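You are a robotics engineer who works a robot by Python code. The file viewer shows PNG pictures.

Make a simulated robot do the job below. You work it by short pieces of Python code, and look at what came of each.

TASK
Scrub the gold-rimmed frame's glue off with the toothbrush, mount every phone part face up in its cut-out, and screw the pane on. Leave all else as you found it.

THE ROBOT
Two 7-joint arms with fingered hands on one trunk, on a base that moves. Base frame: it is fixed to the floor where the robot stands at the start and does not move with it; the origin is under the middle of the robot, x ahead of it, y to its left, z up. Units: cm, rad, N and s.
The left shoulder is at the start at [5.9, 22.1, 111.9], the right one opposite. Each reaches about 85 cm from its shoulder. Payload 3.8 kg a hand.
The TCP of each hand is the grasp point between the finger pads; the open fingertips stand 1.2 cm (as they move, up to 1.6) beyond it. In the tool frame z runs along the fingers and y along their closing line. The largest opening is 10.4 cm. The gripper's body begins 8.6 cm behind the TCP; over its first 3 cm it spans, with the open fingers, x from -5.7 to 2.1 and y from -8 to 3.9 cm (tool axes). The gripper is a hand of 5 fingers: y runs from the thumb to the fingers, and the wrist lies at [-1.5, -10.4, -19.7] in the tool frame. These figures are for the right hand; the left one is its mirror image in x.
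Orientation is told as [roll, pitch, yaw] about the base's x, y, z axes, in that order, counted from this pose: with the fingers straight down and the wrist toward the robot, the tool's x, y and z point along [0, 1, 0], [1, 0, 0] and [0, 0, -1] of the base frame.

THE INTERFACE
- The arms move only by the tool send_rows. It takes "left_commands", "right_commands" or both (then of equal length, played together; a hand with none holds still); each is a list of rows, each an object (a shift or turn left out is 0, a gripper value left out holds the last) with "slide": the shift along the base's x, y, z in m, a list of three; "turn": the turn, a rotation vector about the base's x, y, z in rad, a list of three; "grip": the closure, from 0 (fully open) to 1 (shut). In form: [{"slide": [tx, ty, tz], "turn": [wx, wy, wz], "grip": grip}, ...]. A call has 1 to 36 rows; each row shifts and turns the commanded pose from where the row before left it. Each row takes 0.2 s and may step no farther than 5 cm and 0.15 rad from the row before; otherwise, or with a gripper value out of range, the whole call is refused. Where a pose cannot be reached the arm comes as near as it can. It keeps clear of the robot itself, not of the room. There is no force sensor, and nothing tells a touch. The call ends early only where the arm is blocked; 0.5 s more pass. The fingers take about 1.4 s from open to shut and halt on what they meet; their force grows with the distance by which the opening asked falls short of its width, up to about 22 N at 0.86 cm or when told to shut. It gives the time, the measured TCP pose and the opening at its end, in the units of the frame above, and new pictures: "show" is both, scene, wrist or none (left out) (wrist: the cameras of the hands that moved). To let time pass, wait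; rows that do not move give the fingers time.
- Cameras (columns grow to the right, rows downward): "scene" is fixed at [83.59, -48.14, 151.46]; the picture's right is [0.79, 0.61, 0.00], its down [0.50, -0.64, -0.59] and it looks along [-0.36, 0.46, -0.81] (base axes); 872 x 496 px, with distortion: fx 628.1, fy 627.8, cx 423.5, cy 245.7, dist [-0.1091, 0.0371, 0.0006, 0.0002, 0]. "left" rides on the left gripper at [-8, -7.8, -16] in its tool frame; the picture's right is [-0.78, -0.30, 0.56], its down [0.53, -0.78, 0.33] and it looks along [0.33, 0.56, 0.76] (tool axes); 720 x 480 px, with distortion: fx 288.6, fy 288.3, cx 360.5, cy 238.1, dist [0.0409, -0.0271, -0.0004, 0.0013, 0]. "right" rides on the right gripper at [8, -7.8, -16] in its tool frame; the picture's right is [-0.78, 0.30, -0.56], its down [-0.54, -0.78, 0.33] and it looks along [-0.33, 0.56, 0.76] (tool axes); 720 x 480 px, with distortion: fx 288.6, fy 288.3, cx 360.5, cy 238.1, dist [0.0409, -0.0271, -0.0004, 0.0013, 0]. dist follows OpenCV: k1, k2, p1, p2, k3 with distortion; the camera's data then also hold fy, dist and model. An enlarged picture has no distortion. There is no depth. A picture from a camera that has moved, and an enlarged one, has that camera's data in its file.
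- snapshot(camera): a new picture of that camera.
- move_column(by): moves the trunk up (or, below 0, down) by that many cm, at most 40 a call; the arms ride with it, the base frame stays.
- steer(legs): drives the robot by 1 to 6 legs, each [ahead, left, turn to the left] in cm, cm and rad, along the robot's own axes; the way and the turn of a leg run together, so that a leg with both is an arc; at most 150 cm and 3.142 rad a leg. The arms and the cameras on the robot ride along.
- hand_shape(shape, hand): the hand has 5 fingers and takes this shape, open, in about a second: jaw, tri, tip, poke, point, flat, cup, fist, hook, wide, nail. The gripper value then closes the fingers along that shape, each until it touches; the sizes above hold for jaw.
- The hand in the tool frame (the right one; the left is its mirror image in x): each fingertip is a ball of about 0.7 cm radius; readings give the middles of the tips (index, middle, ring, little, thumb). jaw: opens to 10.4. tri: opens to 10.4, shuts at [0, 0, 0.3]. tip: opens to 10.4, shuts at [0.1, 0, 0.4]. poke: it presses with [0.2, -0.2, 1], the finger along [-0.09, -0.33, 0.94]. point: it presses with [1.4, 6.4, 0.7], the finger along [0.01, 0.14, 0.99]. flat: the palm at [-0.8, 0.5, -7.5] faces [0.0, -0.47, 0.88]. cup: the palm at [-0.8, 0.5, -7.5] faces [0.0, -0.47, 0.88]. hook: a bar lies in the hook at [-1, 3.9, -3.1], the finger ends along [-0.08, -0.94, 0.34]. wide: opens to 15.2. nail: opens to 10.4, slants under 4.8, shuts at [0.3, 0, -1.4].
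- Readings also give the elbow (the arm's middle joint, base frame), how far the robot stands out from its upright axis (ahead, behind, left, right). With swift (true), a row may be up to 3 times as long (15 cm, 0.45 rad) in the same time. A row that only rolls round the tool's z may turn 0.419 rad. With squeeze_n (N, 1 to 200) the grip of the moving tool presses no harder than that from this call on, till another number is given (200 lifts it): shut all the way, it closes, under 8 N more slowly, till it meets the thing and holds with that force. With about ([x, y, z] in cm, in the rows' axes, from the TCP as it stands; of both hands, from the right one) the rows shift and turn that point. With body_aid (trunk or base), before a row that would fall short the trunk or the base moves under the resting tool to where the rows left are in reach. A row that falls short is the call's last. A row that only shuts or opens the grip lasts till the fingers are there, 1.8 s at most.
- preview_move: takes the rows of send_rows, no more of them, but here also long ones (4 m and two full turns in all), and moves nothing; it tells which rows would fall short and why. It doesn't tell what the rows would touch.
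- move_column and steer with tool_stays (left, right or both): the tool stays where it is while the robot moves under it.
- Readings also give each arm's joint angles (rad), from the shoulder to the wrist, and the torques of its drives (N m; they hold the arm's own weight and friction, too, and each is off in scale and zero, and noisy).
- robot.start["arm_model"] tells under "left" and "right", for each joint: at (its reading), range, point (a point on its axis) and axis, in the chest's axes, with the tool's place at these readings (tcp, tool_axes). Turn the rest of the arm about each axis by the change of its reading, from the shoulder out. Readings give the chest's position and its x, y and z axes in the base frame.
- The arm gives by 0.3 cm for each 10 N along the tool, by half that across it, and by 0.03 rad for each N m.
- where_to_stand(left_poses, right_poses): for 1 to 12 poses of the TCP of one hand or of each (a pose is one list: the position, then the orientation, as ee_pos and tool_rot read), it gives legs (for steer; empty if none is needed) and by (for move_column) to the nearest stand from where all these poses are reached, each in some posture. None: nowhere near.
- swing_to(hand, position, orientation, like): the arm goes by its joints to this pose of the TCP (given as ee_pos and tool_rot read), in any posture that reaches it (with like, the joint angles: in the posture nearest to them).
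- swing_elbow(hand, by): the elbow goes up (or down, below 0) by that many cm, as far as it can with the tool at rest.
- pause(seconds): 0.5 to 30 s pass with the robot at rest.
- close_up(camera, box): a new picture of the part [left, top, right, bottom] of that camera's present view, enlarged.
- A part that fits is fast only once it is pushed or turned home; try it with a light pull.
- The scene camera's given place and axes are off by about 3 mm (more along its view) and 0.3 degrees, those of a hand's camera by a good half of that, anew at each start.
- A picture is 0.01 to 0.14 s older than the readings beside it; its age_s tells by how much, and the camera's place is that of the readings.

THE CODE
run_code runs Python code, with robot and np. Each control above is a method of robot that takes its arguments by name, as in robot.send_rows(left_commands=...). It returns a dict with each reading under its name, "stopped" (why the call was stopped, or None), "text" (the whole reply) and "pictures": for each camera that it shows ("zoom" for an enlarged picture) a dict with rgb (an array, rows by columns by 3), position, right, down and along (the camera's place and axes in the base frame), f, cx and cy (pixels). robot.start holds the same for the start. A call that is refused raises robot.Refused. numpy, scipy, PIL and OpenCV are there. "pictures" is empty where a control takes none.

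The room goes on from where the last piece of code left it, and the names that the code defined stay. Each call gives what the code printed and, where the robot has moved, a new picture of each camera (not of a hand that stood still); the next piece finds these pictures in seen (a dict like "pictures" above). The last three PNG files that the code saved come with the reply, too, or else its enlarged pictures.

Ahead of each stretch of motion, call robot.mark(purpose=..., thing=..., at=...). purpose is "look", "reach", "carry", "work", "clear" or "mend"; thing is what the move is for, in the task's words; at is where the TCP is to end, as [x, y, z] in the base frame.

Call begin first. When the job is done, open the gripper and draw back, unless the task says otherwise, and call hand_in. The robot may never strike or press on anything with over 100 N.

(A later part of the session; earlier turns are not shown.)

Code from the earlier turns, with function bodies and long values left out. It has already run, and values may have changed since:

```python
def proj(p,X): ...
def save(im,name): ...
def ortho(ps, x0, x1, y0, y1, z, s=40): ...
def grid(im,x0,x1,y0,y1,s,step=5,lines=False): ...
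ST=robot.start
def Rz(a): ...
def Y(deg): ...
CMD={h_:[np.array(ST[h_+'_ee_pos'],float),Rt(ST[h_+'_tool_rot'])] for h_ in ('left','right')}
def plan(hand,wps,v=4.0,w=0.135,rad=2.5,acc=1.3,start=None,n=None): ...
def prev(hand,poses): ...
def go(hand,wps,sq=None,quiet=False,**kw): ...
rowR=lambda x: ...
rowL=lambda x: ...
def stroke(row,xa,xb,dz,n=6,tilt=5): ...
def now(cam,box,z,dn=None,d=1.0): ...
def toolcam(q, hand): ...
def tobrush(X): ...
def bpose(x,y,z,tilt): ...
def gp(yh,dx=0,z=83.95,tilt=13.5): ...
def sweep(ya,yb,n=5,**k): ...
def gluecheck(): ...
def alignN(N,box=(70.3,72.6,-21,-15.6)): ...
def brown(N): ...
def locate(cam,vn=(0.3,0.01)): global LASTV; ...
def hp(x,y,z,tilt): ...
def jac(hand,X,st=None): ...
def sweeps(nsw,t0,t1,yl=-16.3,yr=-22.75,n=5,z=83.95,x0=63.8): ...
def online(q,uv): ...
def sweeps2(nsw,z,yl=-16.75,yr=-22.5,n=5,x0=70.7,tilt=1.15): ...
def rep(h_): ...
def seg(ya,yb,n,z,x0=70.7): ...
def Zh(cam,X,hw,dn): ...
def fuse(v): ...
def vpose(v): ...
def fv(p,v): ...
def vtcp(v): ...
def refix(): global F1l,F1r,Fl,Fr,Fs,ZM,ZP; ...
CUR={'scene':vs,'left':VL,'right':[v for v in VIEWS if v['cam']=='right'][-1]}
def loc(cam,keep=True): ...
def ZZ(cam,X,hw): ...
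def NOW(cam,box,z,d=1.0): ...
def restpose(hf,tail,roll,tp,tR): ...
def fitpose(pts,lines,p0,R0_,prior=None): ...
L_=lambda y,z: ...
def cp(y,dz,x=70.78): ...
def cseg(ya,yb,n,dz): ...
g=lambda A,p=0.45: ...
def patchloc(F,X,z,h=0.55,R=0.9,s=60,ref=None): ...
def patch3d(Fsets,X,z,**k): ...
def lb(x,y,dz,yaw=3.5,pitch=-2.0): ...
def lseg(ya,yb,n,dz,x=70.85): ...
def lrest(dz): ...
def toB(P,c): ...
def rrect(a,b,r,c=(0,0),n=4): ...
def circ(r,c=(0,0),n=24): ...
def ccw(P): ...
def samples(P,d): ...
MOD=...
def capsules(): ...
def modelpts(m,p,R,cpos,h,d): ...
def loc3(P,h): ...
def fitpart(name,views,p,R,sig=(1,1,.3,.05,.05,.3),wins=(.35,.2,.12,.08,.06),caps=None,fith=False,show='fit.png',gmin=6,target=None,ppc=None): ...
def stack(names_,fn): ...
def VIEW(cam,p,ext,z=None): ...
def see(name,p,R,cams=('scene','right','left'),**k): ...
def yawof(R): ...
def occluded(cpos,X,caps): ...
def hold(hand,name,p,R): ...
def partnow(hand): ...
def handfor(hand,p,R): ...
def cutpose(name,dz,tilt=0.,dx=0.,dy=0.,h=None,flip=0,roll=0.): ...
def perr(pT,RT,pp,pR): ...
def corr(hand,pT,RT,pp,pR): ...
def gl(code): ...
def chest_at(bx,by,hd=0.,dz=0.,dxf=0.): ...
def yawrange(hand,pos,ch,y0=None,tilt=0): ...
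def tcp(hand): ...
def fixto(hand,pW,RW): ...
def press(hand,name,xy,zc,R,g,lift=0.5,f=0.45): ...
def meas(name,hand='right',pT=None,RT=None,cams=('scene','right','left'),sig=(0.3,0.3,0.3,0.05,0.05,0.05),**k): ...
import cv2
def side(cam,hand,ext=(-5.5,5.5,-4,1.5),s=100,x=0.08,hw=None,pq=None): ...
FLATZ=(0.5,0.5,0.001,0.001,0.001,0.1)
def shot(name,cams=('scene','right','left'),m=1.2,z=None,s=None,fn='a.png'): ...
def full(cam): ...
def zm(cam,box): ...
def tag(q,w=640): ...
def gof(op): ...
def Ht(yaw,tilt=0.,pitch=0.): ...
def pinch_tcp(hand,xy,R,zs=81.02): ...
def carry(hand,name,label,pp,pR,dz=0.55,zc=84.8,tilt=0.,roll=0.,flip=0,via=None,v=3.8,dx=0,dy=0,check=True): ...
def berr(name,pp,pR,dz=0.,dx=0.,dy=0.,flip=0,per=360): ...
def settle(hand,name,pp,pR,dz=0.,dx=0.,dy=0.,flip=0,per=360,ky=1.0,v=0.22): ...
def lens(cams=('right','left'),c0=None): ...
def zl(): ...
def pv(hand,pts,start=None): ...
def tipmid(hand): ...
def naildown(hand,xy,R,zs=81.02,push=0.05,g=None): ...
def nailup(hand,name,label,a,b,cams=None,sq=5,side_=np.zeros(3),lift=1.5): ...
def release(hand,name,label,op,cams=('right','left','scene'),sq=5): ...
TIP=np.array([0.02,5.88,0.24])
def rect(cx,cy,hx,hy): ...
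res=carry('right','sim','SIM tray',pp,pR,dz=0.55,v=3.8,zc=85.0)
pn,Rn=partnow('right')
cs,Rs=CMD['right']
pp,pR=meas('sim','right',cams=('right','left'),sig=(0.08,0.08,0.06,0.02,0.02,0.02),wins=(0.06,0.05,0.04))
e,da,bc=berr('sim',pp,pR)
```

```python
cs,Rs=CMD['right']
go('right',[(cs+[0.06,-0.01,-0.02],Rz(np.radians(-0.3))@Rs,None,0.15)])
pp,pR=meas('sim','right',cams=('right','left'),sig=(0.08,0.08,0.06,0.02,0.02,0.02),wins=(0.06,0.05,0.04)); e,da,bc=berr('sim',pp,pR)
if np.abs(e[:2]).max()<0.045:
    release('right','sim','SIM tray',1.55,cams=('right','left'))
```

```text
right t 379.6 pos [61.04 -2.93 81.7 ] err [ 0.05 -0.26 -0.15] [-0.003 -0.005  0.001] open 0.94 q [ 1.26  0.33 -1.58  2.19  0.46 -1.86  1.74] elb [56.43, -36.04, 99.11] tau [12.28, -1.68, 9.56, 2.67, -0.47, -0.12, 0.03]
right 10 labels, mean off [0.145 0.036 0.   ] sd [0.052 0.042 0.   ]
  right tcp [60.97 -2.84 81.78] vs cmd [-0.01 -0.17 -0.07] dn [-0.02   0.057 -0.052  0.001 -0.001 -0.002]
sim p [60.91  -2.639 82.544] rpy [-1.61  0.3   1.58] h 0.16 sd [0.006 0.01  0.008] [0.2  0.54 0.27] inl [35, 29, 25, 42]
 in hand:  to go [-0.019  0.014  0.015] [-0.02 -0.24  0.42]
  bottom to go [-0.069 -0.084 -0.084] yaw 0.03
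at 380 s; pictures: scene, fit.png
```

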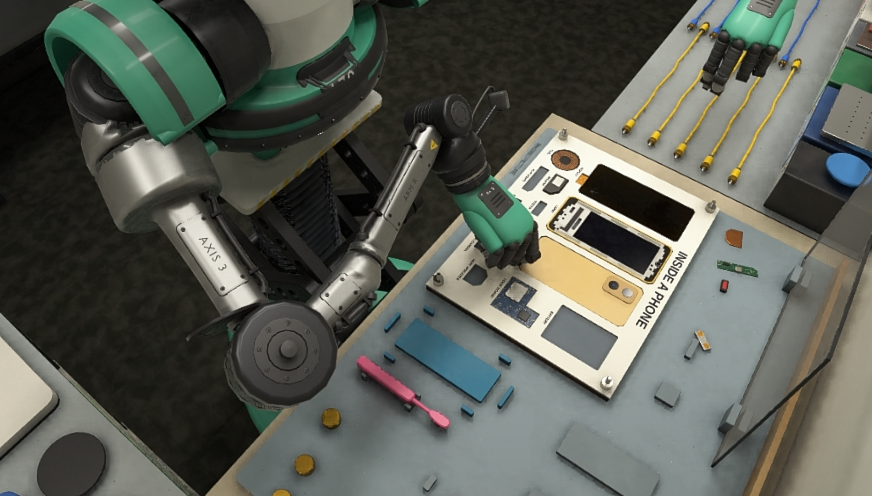

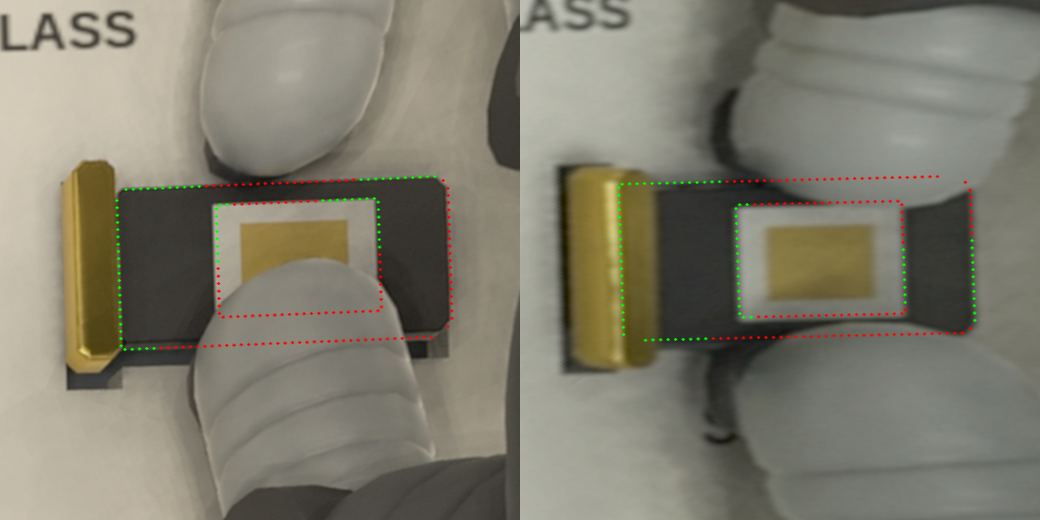

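```python
cs,Rs=CMD['right']
go('right',[(cs+[-0.05,-0.075,-0.1],Rs,None,0.15)])
pp,pR=meas('sim','right',cams=('right','left'),sig=(0.08,0.08,0.06,0.02,0.02,0.02),wins=(0.06,0.05,0.04)); e,da,bc=berr('sim',pp,pR)
if np.abs(e[:2]).max()<0.05:
    release('right','sim','SIM tray',1.55,cams=('right','left'))
```

```text
right t 380.3 pos [60.89 -2.92 81.81] err [-0.05 -0.17  0.06] [-0.003 -0.005 -0.001] open 0.94 q [ 1.26  0.33 -1.58  2.19  0.46 -1.86  1.74] elb [56.52, -36.26, 98.37] tau [12.26, -1.34, 8.91, 3.1, -0.6, -0.26, 0.09]
right 10 labels, mean off [0.003 0.018 0.   ] sd [0.023 0.015 0.   ]
  right tcp [60.86 -2.92 81.72] vs cmd [-0.08 -0.18 -0.02] dn [-0.021  0.029  0.015 -0.     0.     0.001]
sim p [60.788 -2.721 82.492] rpy [-1.59 -0.03  1.84] h 0.16 sd [0.006 0.01  0.009] [0.21 0.55 0.3 ] inl [38, 25, 30, 43]
 in hand:  to go [-0.007  0.009  0.013] [-0.03  0.13 -0.12]
  bottom to go [ 0.052 -0.002 -0.032] yaw -0.23
at 380 s; pictures: scene, fit.png
```

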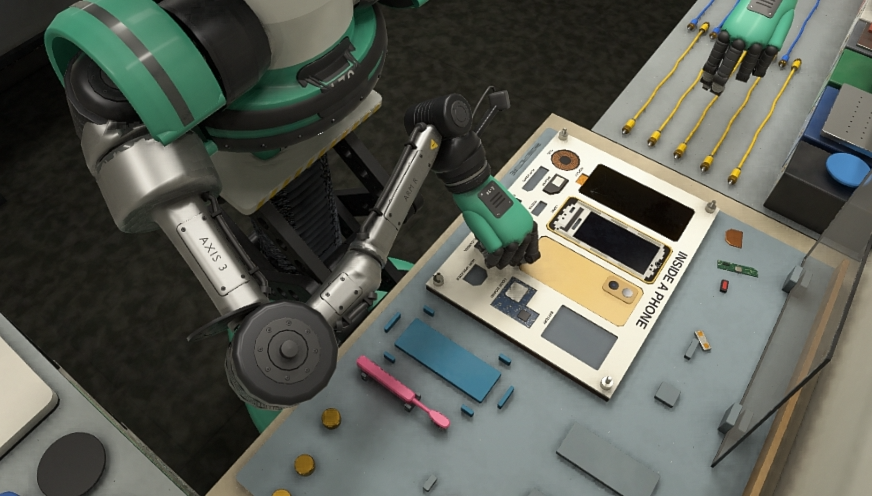

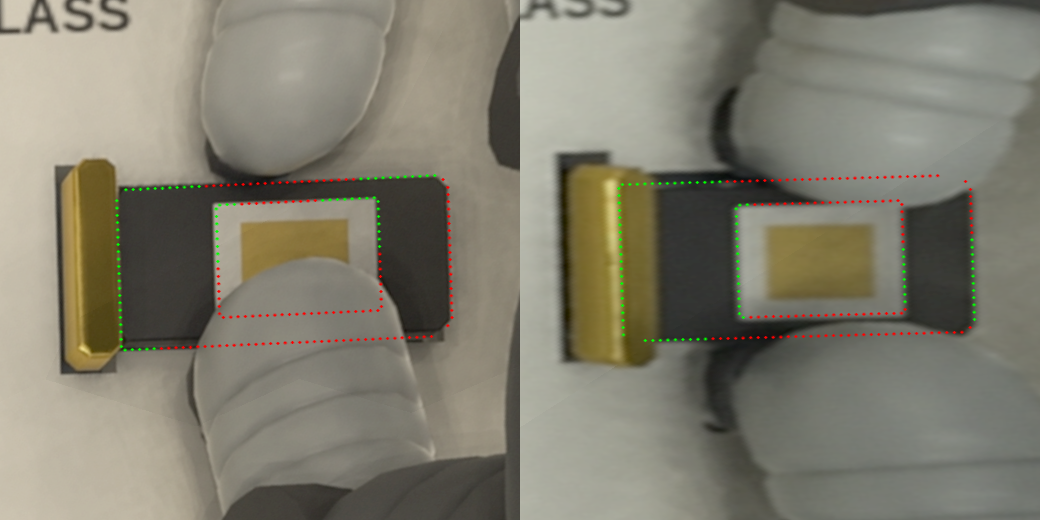

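```python
release('right','sim','SIM tray',1.55,cams=('right','left'))
pS,RS=cutpose('sim',-0.3,0)
pp,pR=see('sim',pS,RS,cams=('right','left'),sig=(0.1,0.1,0.15,0.05,0.1,0.02),wins=(0.12,0.08,0.05,0.04)); berr('sim',pp,pR,-0.3)
```

```text
right t 381.4 pos [60.89 -2.93 81.81] err [-0.05 -0.18  0.06] [-0.003 -0.005 -0.001] open 1.52 q [ 1.26  0.33 -1.58  2.19  0.46 -1.86  1.74] elb [56.52, -36.26, 98.37] tau [12.86, -1.82, 9.32, 3.12, -0.5, -0.15, 0.01]
tips [[0.3, 1.47, -1.43], [-0.93, -0.37, -4.91], [-2.47, -0.55, -6.03], [-3.74, -0.86, -6.39], [0.31, -1.49, -1.47]]
right 10 labels, mean off [0.012 0.031 0.   ] sd [0.024 0.015 0.   ]
  right tcp [60.86 -2.94 81.72] vs cmd [-0.08 -0.19 -0.03] dn [-0.019  0.039  0.016 -0.001  0.     0.001]
sim p [60.865 -2.801 82.206] rpy [-0.75 13.    1.  ] h 0.16 sd [0.005 0.009 0.008] [0.24 0.56 0.31] inl [40, 54, 32, 49]
  bottom to go [ 0.011  0.076 -0.05 ] yaw 0.62
at 381 s; pictures: scene, right, a.png, fit.png
```

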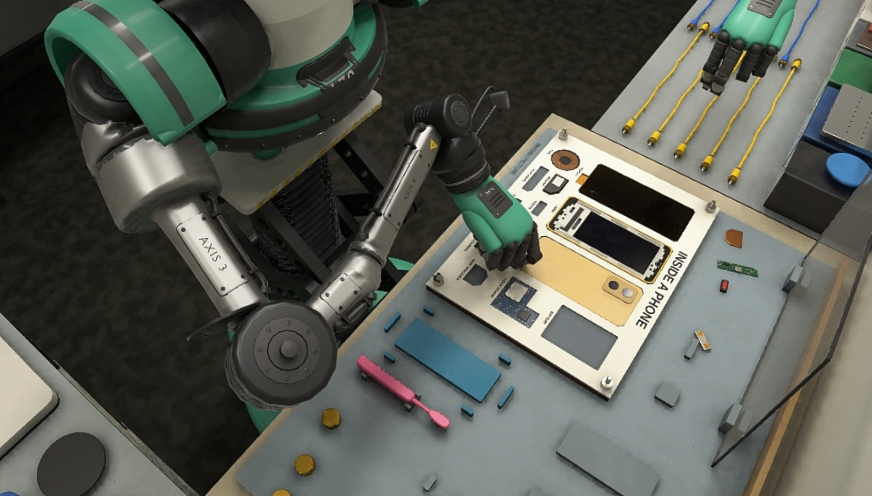

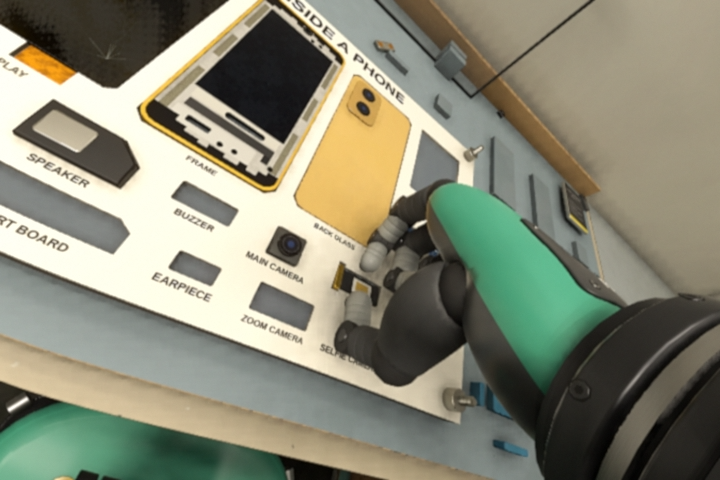

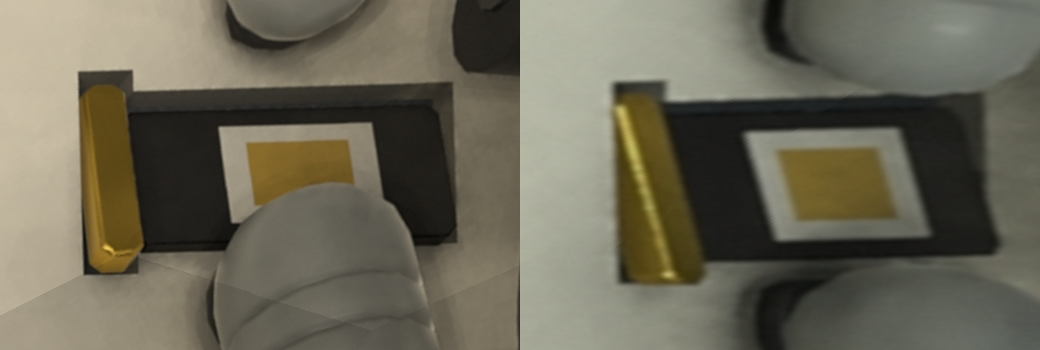

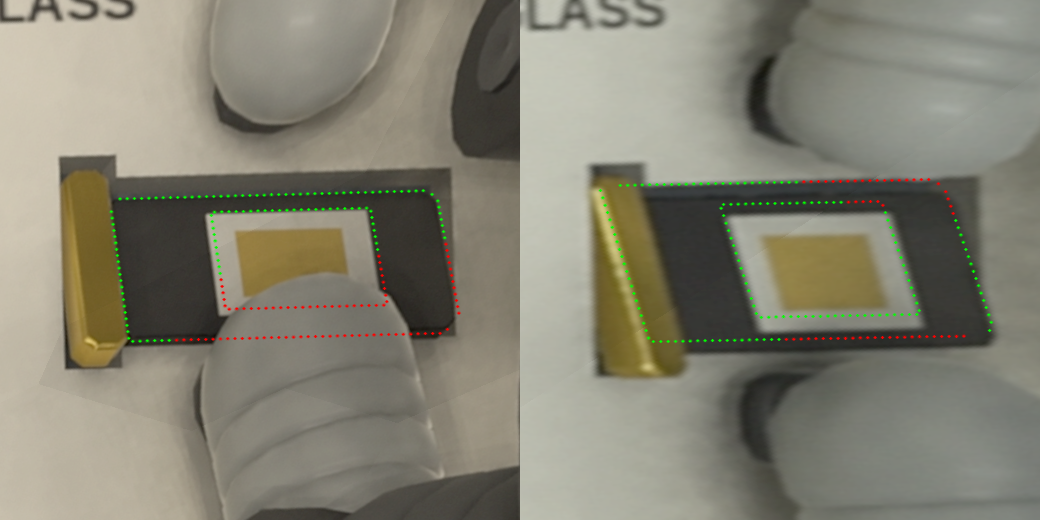

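```python
cs,Rs=CMD['right']
robot.mark(purpose='mend',thing='SIM tray',at=[61.2,-2.93,81.65])
go('right',[(cs+[0.05,0,-0.1],Rs,None,0.15),(cs+[0.36,0,-0.1],Rs,None,0.12)],rad=0.03)
loc('right')
shot('sim',cams=('right','left'),m=0.7,z=82.16)
```

```text
right t 382.7 pos [61.39 -3.01 81.59] err [ 0.09 -0.26 -0.06] [-0.003 -0.006 -0.001] open 1.53 q [ 1.26  0.33 -1.58  2.18  0.46 -1.84  1.73] elb [56.25, -36.25, 98.72] tau [12.74, -1.13, 8.76, 2.93, -0.5, -0.25, 0.02]
right 10 labels, mean off [0.109 0.05  0.   ] sd [0.08  0.026 0.   ]
  right tcp [61.33 -2.92 81.6 ] vs cmd [ 0.03 -0.18 -0.05] dn [-0.032  0.026  0.009 -0.001 -0.001 -0.   ]
at 383 s; pictures: scene, right, a.png
```

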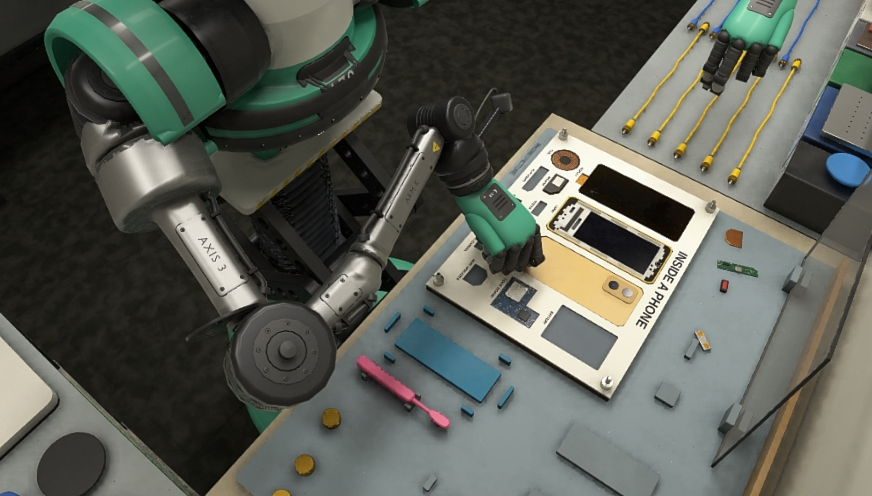

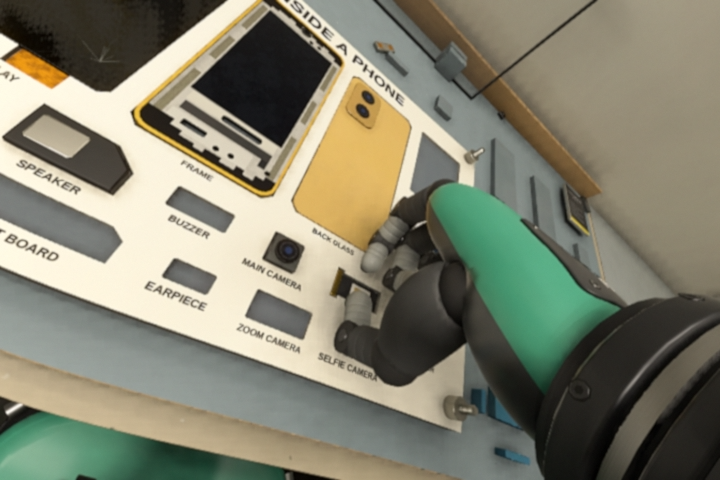

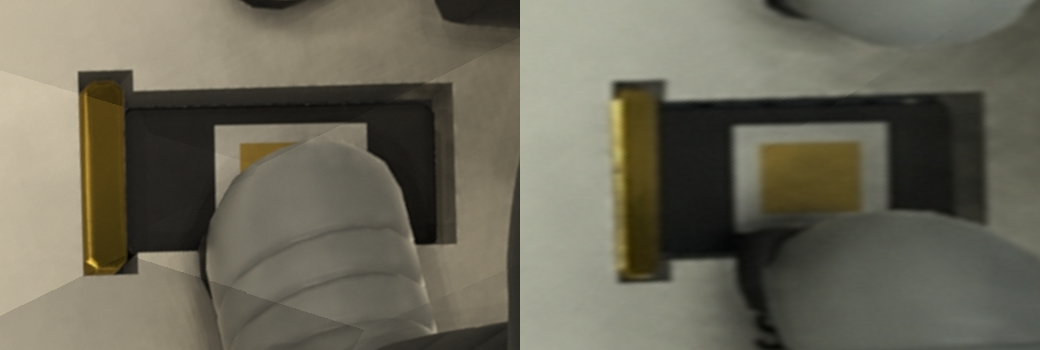

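```python
Rg=Ht(20,0,0)
tg=np.array([98.7,-18.9,83.8])-Rg@TIP
cs,Rs=CMD['right']
wps=[(cs+[0.8,-0.3,3.8],Rs,None,2.0),(np.array([82,-17,86.8]),Y(14),0.15,4.5),(tg+[-2,0,1.0],Rg,0.0,3.0),(tg,Rg,0.0,1.2)]
ps=plan('right',wps); t=prev('right',ps); print(len(ps),t,tg)
if 'every' in t:
    robot.mark(purpose='reach',thing='selfie camera',at=[float(tg[0]+0.9),float(tg[1]),82.6])
    go('right',wps,sq=200)
    print(ST['right_fingertips'])
    pt,Qt=loc('right'); print(pt-tg)
    bx=(97,102,-21.5,-16.5)
    out=[grid(ortho(NOW(c_,bx,81.02),*bx,81.02,s=120),*bx,120,step=1) for c_ in ('right','left')]
    save(np.hstack(out),'a.png')
    MOD['selfie']['H']=MOD['selfie']['h']=0.45
    a,b=see('selfie',np.array([99.6,-18.65,81.47]),Rz(np.radians(60)),cams=('right',),sig=FLATZ,wins=(0.25,0.15,0.1,0.06))
```

```text
16 every row is in reach [ 93.18144779 -20.9298723   84.04      ]
right t 386.5 pos [ 93.12 -21.08  84.13] err [-0.06 -0.15  0.09] [-0.001 -0.001 -0.   ] open 10.13 q [ 1.44  0.6  -1.33  1.27  1.09 -0.95  0.37] elb [55.96, -43.71, 104.81] tau [19.96, 0.25, 10.7, 2.39, -0.1, 1.13, 0.1]
[[0.0, 5.6, 0.32], [-0.85, -0.41, -4.63], [-2.48, -0.74, -5.49], [-3.59, -0.79, -6.26], [-0.01, -6.02, 0.22]]
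right no labels
  right tcp [ 93.13 -21.05  84.1 ] vs cmd [-0.05 -0.12  0.06] dn [0. 0. 0. 0. 0. 0.]
[-0.05226607 -0.12477272  0.06125407]
selfie p [ 99.765 -18.589  81.47 ] rpy [-0.    0.   59.49] h 0.45 sd [0.007 0.007 0.001] [0.06 0.06 0.93] inl [5, 36]
at 386 s; pictures: scene, right, a.png, fit.png
```

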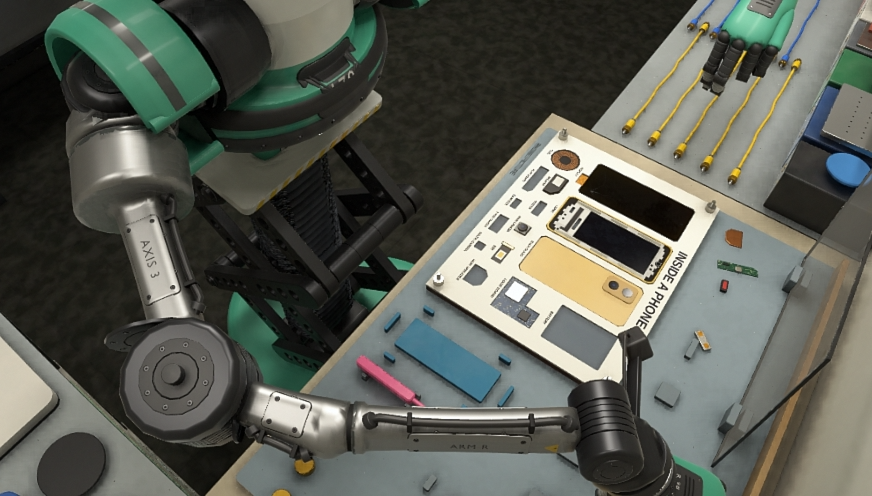

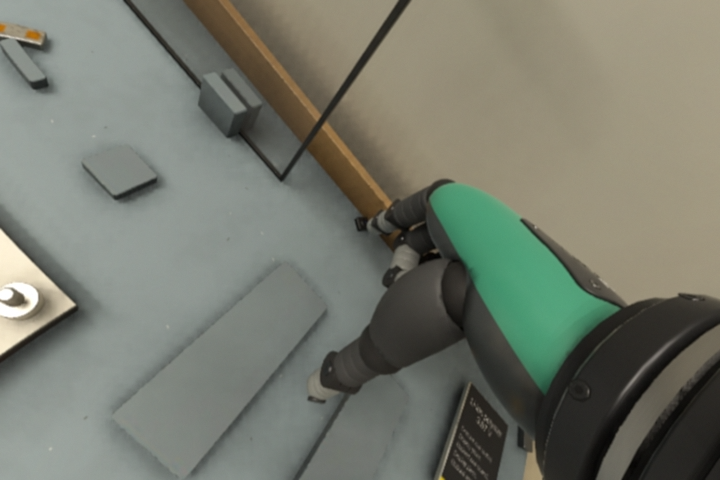

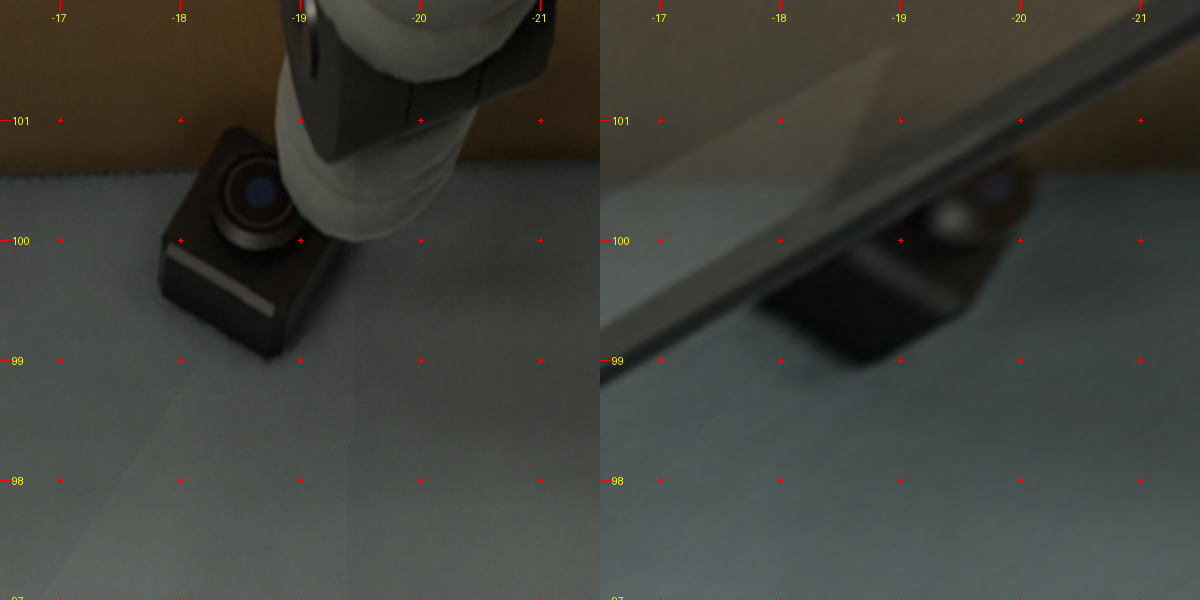

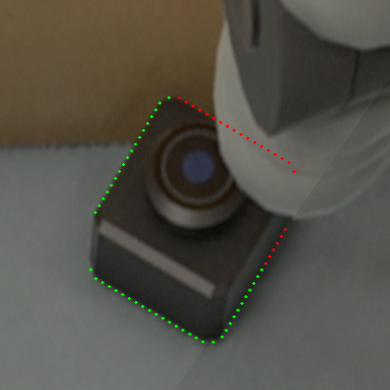

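```python
def ballfit(hand,idx,cams,r=0.7):
    pt,Qt=vtcp(CUR[hand]); w=pt+Qt@np.array(ST[hand+'_fingertips'][idx]); out=[]
    for cam in cams:
        q=ZZ(cam,w,2.0); q=q[0] if isinstance(q,list) else q
        im=np.clip(255*(q['rgb']/255.)**0.7,0,255).astype(np.uint8).copy()
        u=proj(q,np.array([w]))[0]; d=np.linalg.norm(w-q['position'])
        rr=np.linalg.norm(proj(q,np.array([w+np.array(q['right'])*r]))[0]-u)
        cv2.circle(im,(int(u[0]),int(u[1])),int(rr),(0,255,0),1); out.append(im)
    save(np.hstack(out),'a.png'); return w
print(ballfit('right',0,('right','left')))
```

```text
[ 98.39200132 -19.13867552  83.79434887]
at 386 s; pictures: a.png
```

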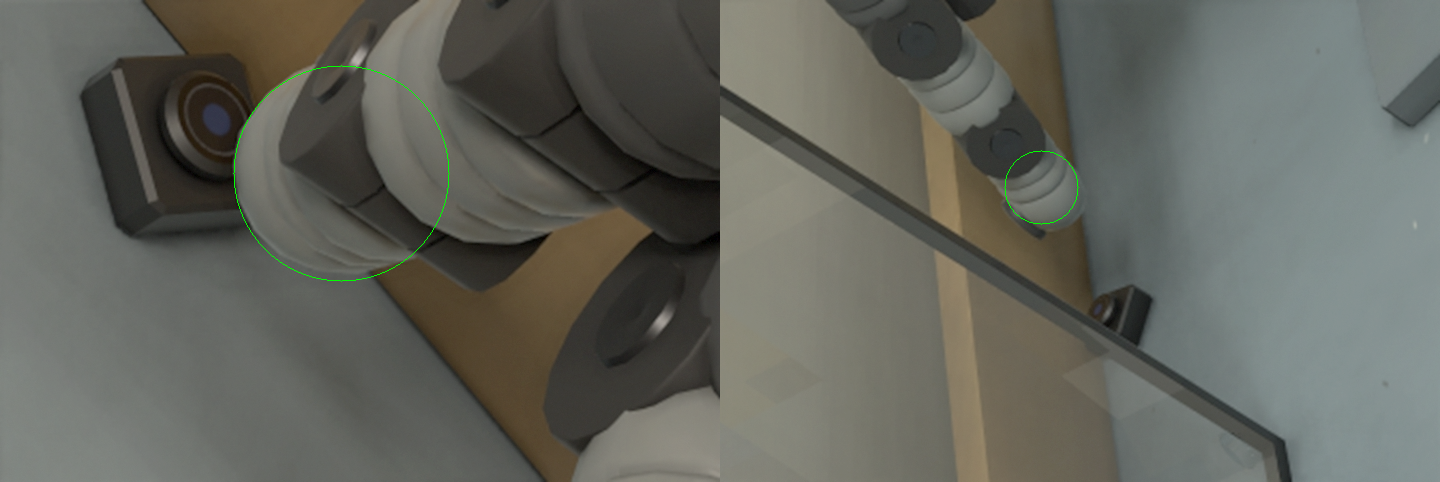

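```python
cs,Rs=CMD['right']; t0=np.array(ST['right_joint torques'])
d=np.array([99.64,-18.6,82.42])-np.array([98.39,-19.14,83.79])
go('right',[(cs+[d[0],d[1],-0.8],Rs,None,0.6),(cs+d,Rs,None,0.25)],rad=0.25)
print(np.round(np.array(ST['right_joint torques'])-t0,1),ST['right_fingertips'][0]); loc('right')
print(ballfit('right',0,('right','left')))
```

```text
right t 387.9 pos [ 94.45 -20.73  82.73] err [ 0.02 -0.34  0.06] [ 0.003 -0.006  0.001] open 10.15 q [ 1.43  0.54 -1.33  1.18  1.09 -0.91  0.33] elb [56.44, -42.3, 104.3] tau [19.5, 0.36, 9.92, 2.22, -0.06, 0.91, 0.04]
[-0.5  0.1 -0.8 -0.2  0.  -0.2 -0.1] [0.0, 5.6, 0.32]
right no labels
  right tcp [ 94.36 -20.67  82.69] vs cmd [-0.08 -0.28  0.02] dn [0. 0. 0. 0. 0. 0.]
[ 99.61898567 -18.75878207  82.40383794]
at 388 s; pictures: scene, right, a.png
```

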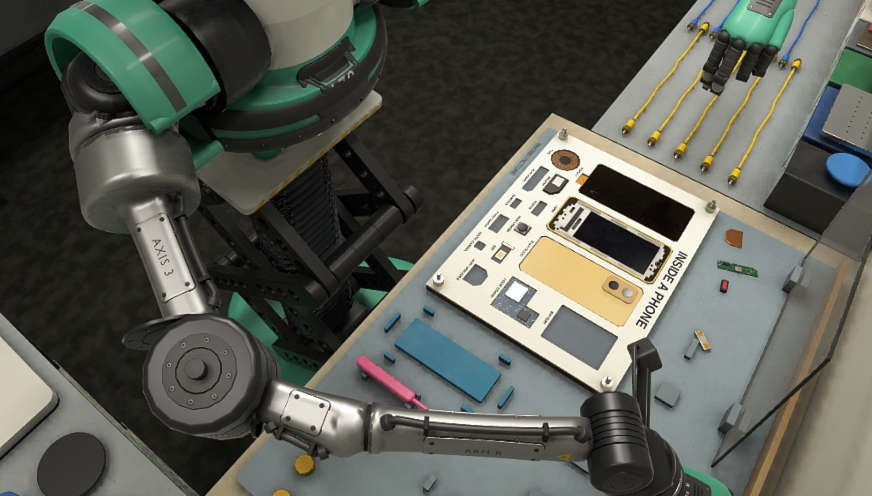

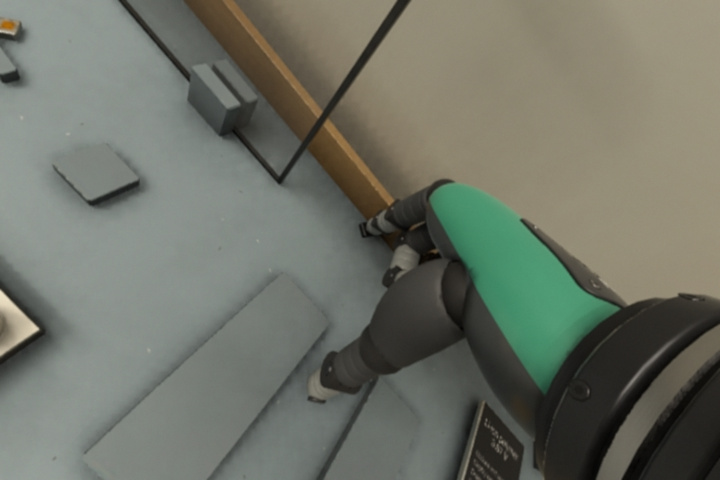

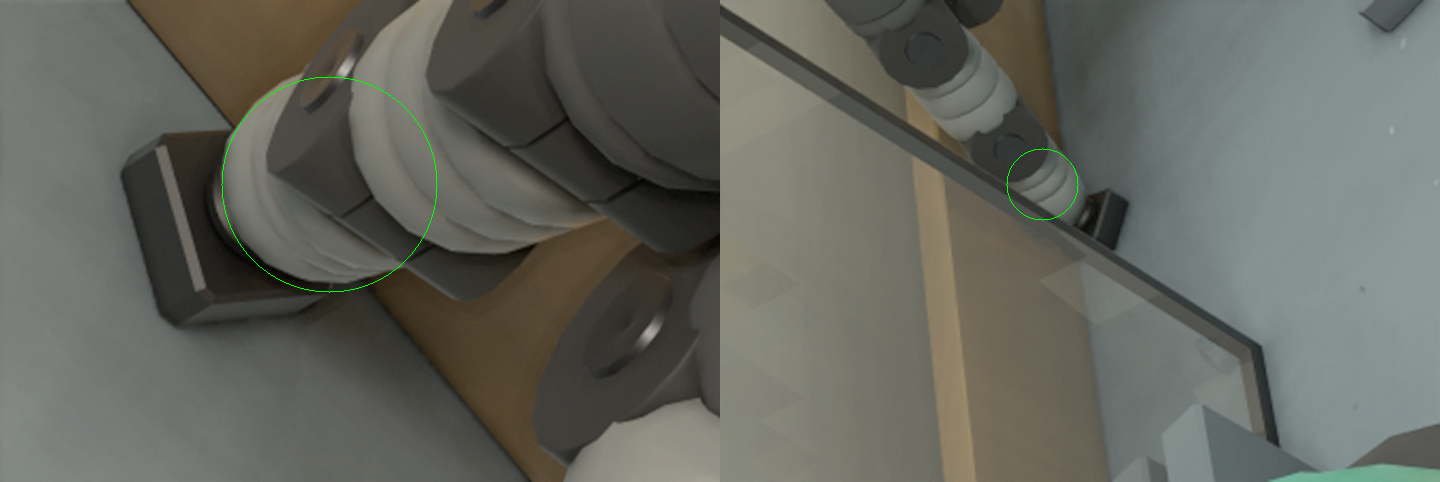

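```python
cs,Rs=CMD['right']; cs=cs.copy()
robot.mark(purpose='work',thing='selfie camera',at=[89.3,-22.0,82.6])
go('right',[(cs+[0,0,-0.12],Rs,None,0.2),(cs+[-1.7,-0.55,-0.14],Rs,None,0.4)],rad=0.05)
loc('right'); print(ballfit('right',0,('right','left')))
```

```text
right t 389.4 pos [ 92.79 -21.15  82.52] err [ 0.06 -0.21 -0.01] [ 0.002 -0.007 -0.001] open 10.4 q [ 1.41  0.6  -1.33  1.28  1.06 -0.92  0.39] elb [55.51, -43.7, 104.12] tau [18.48, 0.0, 9.94, 2.23, 0.06, 0.64, -0.08]
right no labels
  right tcp [ 92.7  -21.11  82.49] vs cmd [-0.03 -0.18 -0.04] dn [0. 0. 0. 0. 0. 0.]
[ 98.19919455 -19.11317562  82.30182546]
at 389 s; pictures: scene, right, a.png
```

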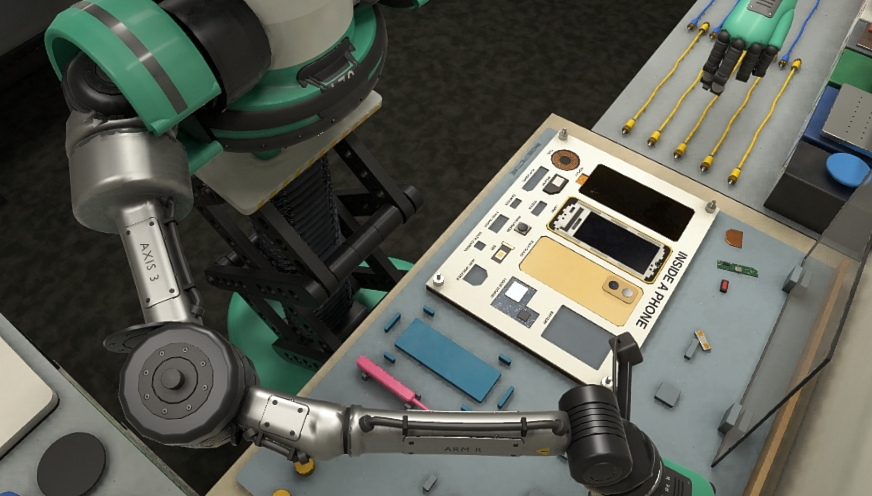

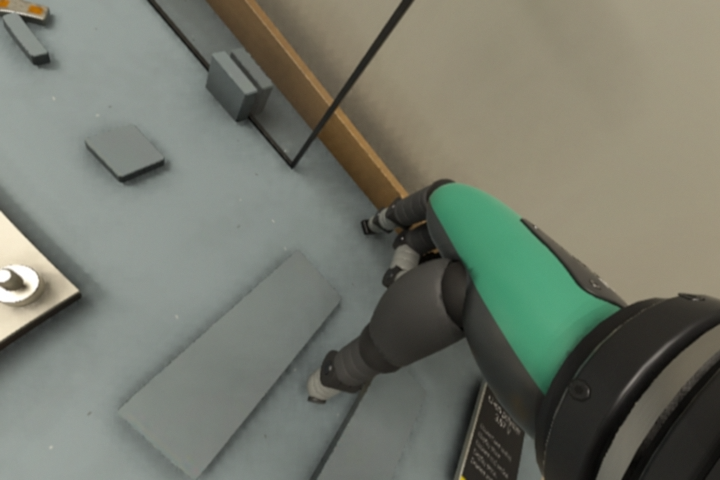

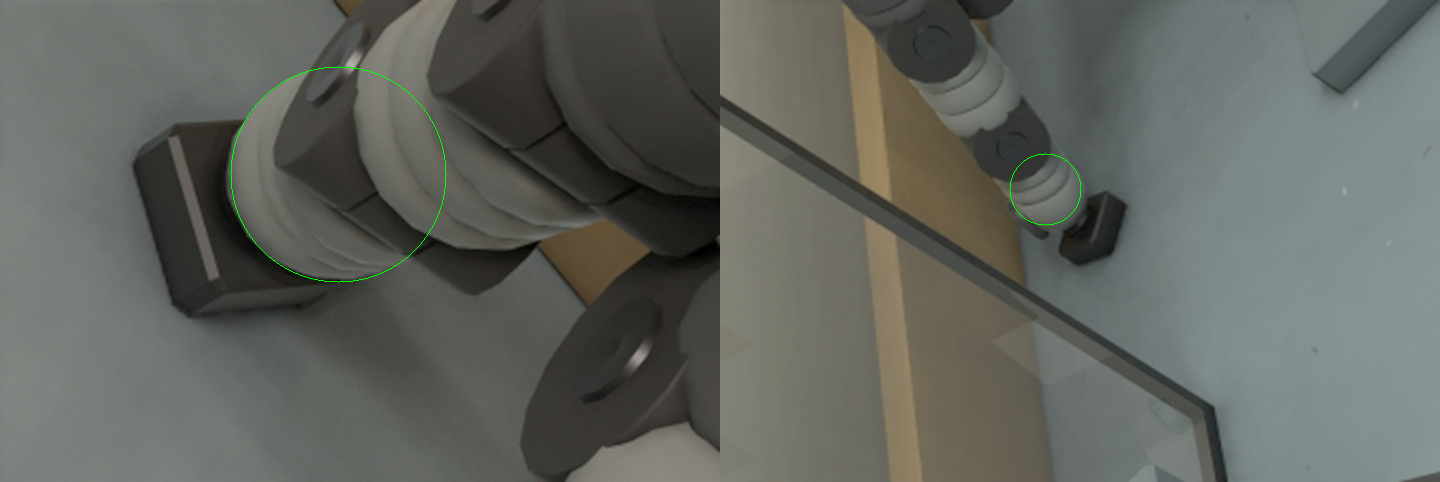

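```python
cs,Rs=CMD['right']
tip0=cs+Rs@TIP
wps=[]
for f_ in (0.25,0.5,0.75,1.0):
    Rk=Rz(np.radians(-7*f_))@Rs
    wps.append((tip0+f_*np.array([-3.8,-1.3,0.0])-Rk@TIP,Rk,None,0.7))
go('right',wps,rad=0.3)
loc('right'); w=ballfit('right',0,('right','left')); print(w)
a,b=see('selfie',np.array([w[0]+0.12,w[1]+0.05,81.47]),Rz(np.radians(55)),cams=('right','left'),sig=FLATZ,wins=(0.25,0.15,0.1,0.06),show='b.png')
```

```text
right t 391.2 pos [ 88.57 -21.82  82.44] err [-0.16 -0.27 -0.09] [-0.002 -0.01  -0.004] open 10.4 q [ 1.38  0.73 -1.35  1.54  0.9  -1.    0.7 ] elb [53.68, -47.23, 104.24] tau [17.27, 0.32, 10.73, 1.97, -0.07, 0.59, -0.05]
right no labels
  right tcp [ 88.61 -21.78  82.42] vs cmd [-0.12 -0.23 -0.11] dn [0. 0. 0. 0. 0. 0.]
[ 94.31376782 -20.48763103  82.25350068]
selfie p [ 94.457 -20.291  81.47 ] rpy [-0.    0.   55.79] h 0.45 sd [0.008 0.008 0.001] [0.06 0.06 1.12] inl [0, 18, 39]
at 391 s; pictures: scene, right, a.png, b.png
```

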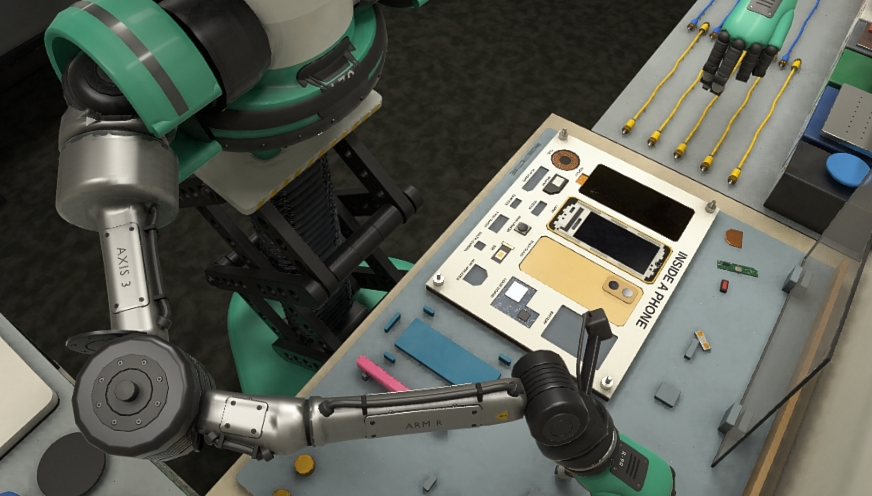

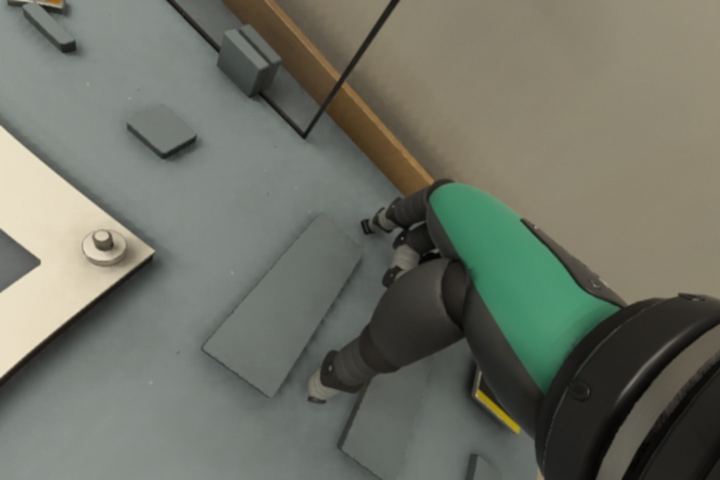

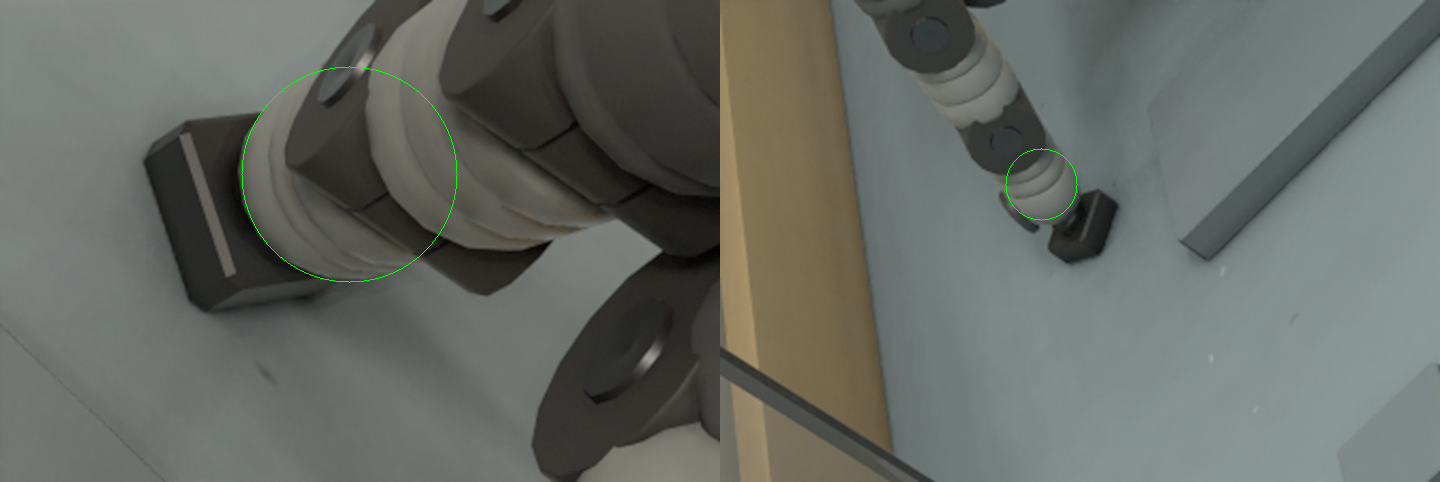

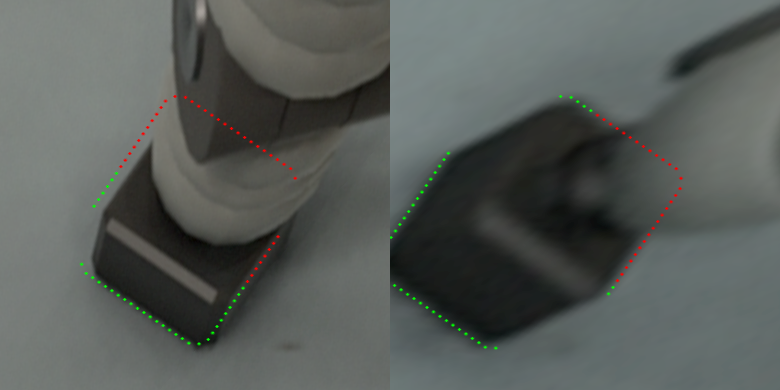

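```python
def naildown(hand,xy,R,zs=81.02,push=0.05,g=None,oy=-0.04):
    m_=tipmid(hand); off=np.array([m_[0],oy,-0.7])
    tg=np.array([xy[0],xy[1],zs-push])-R@off
    c_,R_=fixto(hand,tg,R)
    t0=np.array(ST[hand+'_joint torques'])
    cs=CMD[hand][0]; h_=cs[2]-c_[2]
    go(hand,[(c_+[0,0,0.65*h_],R_,g,0.7),(c_+[0,0,0.35],R_,g,0.6),(c_,R_,g,0.3)],rad=0.3)
    print('  dtau',np.round(np.array(ST[hand+'_joint torques'])-t0,1),ST[hand+'_fingertips'][0],ST[hand+'_fingertips'][4])
Rg=Y(56)
tg=pinch_tcp('right',a,Rg)
cs,Rs=CMD['right']
wps=[(cs+[0,0,1.8],Rs,0.0,0.9),(tg+[-1.5,-0.5,3.6],Y(38),0.7,1.5),(tg+[0,0,1.5],Rg,gof(1.7),1.0)]
ps=plan('right',wps,rad=0.8); t=prev('right',ps); print(len(ps),t,tg)
if 'every' in t:
    robot.mark(purpose='reach',thing='selfie camera',at=[float(x) for x in tg])
    go('right',wps,rad=0.8)
    print(ST['right_fingertips'])
    pt,Qt=loc('right'); print(pt-tg)
    a,b=see('selfie',a,b,cams=('right',),sig=FLATZ,wins=(0.25,0.15,0.1,0.06))
```

```text
11 every row is in reach [ 94.65640826 -20.38936051  80.34      ]
right t 393.9 pos [ 94.71 -20.49  81.66] err [ 0.05 -0.1  -0.18] [ 0.004 -0.003  0.001] open 1.74 q [ 1.41  0.38 -1.16  0.75  1.6  -1.03 -0.79] elb [58.17, -37.93, 104.2] tau [21.5, -0.13, 7.68, 3.16, 0.53, 0.91, 0.08]
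[[0.32, 1.35, -1.4], [-0.95, -0.44, -4.86], [-2.48, -0.74, -5.49], [-3.59, -0.79, -6.26], [0.32, -1.8, -1.54]]
right no labels
  right tcp [ 94.72 -20.42  81.72] vs cmd [ 0.07 -0.03 -0.12] dn [0. 0. 0. 0. 0. 0.]
[ 0.06824187 -0.02816439  1.37769079]
selfie p [ 94.386 -20.252  81.47 ] rpy [-0.    0.   55.03] h 0.45 sd [0.006 0.006 0.001] [0.06 0.06 0.83] inl [5, 45]
at 394 s; pictures: scene, right, fit.png
```

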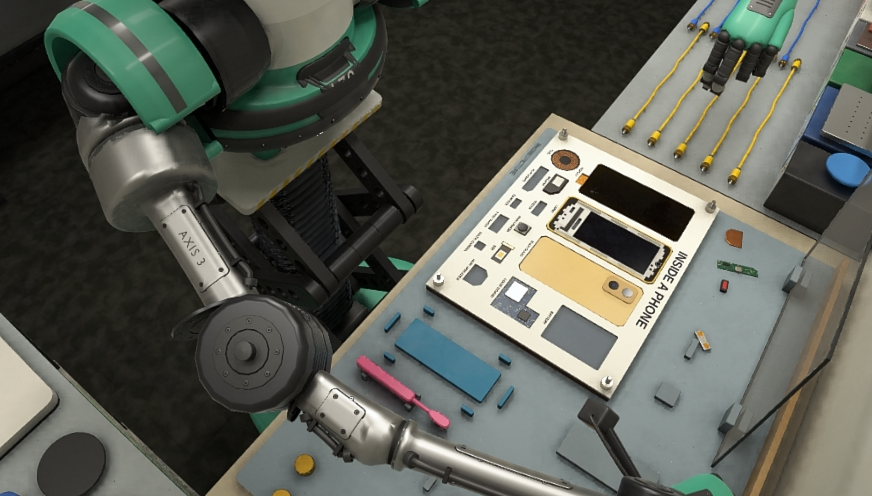

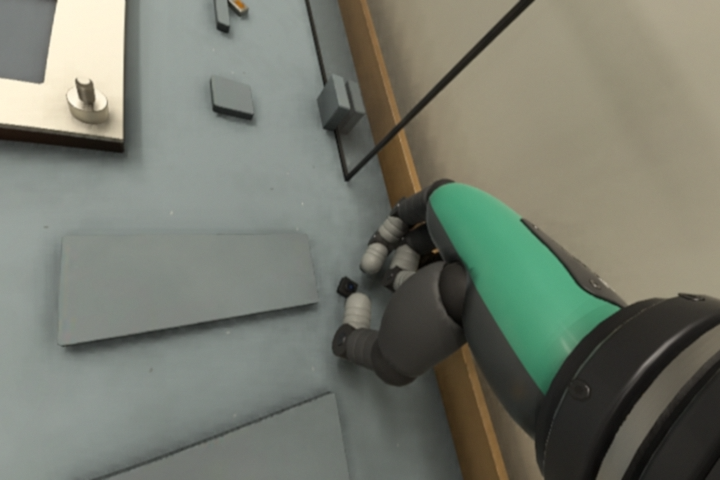

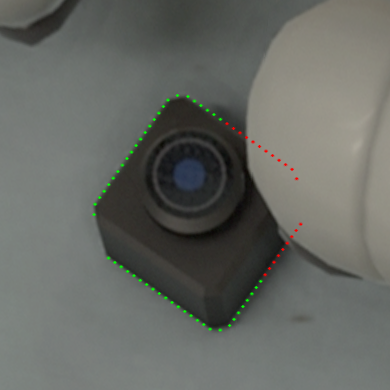

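```python
naildown('right',a,Y(np.degrees(yawof(b))),push=0.05,oy=-0.08)
pp,pR=nailup('right','selfie','selfie camera',a,b,cams=('right','left'),side_=np.array([-0.2,0,0]))
save(side('left','right',ext=(-4,4,-3,1),s=110,x=0.3),'b.png')
```

```text
right t 395.0 pos [ 94.71 -20.5   80.35] err [ 0.08 -0.16 -0.04] [ 0.002 -0.004  0.001] open 1.66 q [ 1.4   0.36 -1.17  0.73  1.59 -1.01 -0.78] elb [58.18, -37.75, 103.58] tau [20.74, -0.42, 7.75, 2.61, 0.54, 0.75, -0.08]
  dtau [-0.8 -0.3  0.1 -0.6  0.  -0.2 -0.2] [0.28, 1.44, -1.43] [0.34, -1.64, -1.5]
right t 396.3 pos [ 94.68 -20.54  80.41] err [ 0.05 -0.2   0.02] [ 0.002 -0.004  0.001] open 0.7 q [ 1.4   0.36 -1.17  0.73  1.59 -1.01 -0.78] elb [58.07, -37.58, 103.33] tau [20.36, -0.36, 6.52, 2.47, 0.41, 0.2, -0.01]
tips [[0.37, 0.99, -1.26], [-0.93, -0.38, -5.3], [-2.49, -0.75, -6.0], [-3.57, -0.74, -6.57], [0.25, -1.28, -1.51]]
right no labels
  right tcp [ 94.63 -20.51  80.44] vs cmd [ 0.01 -0.17  0.05] dn [0. 0. 0. 0. 0. 0.]
selfie p [ 94.464 -20.304  81.47 ] rpy [-0.    0.   55.86] h 0.45 sd [0.112 0.166 0.001] [0.06 0.06 1.51] inl [18]
right t 397.3 pos [ 94.38 -20.49  81.83] err [-0.05 -0.15 -0.06] [ 0.    -0.005  0.001] open 0.66 q [ 1.43  0.4  -1.21  0.79  1.61 -1.02 -0.74] elb [57.84, -38.51, 104.21] tau [21.06, -0.08, 8.17, 2.54, 0.62, 0.81, -0.04]
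[[0.31, 1.04, -1.28], [-0.9, -0.3, -5.65], [-2.46, -0.61, -6.41], [-3.72, -0.62, -6.92], [0.25, -1.28, -1.51]]
right no labels
  right tcp [ 94.38 -20.43  81.87] vs cmd [-0.05 -0.09 -0.02] dn [0. 0. 0. 0. 0. 0.]
selfie p [ 94.214 -20.343  82.729] rpy [-1.56  0.5  56.53] h 0.45 sd [0.021 0.033 0.016] [1.26 1.65 1.71] inl [16, 19]
 in hand:  to go [-0.004  0.114  0.168] [ 1.26  0.95 -0.68]
at 397 s; pictures: scene, right, a.png, fit.png, b.png
```

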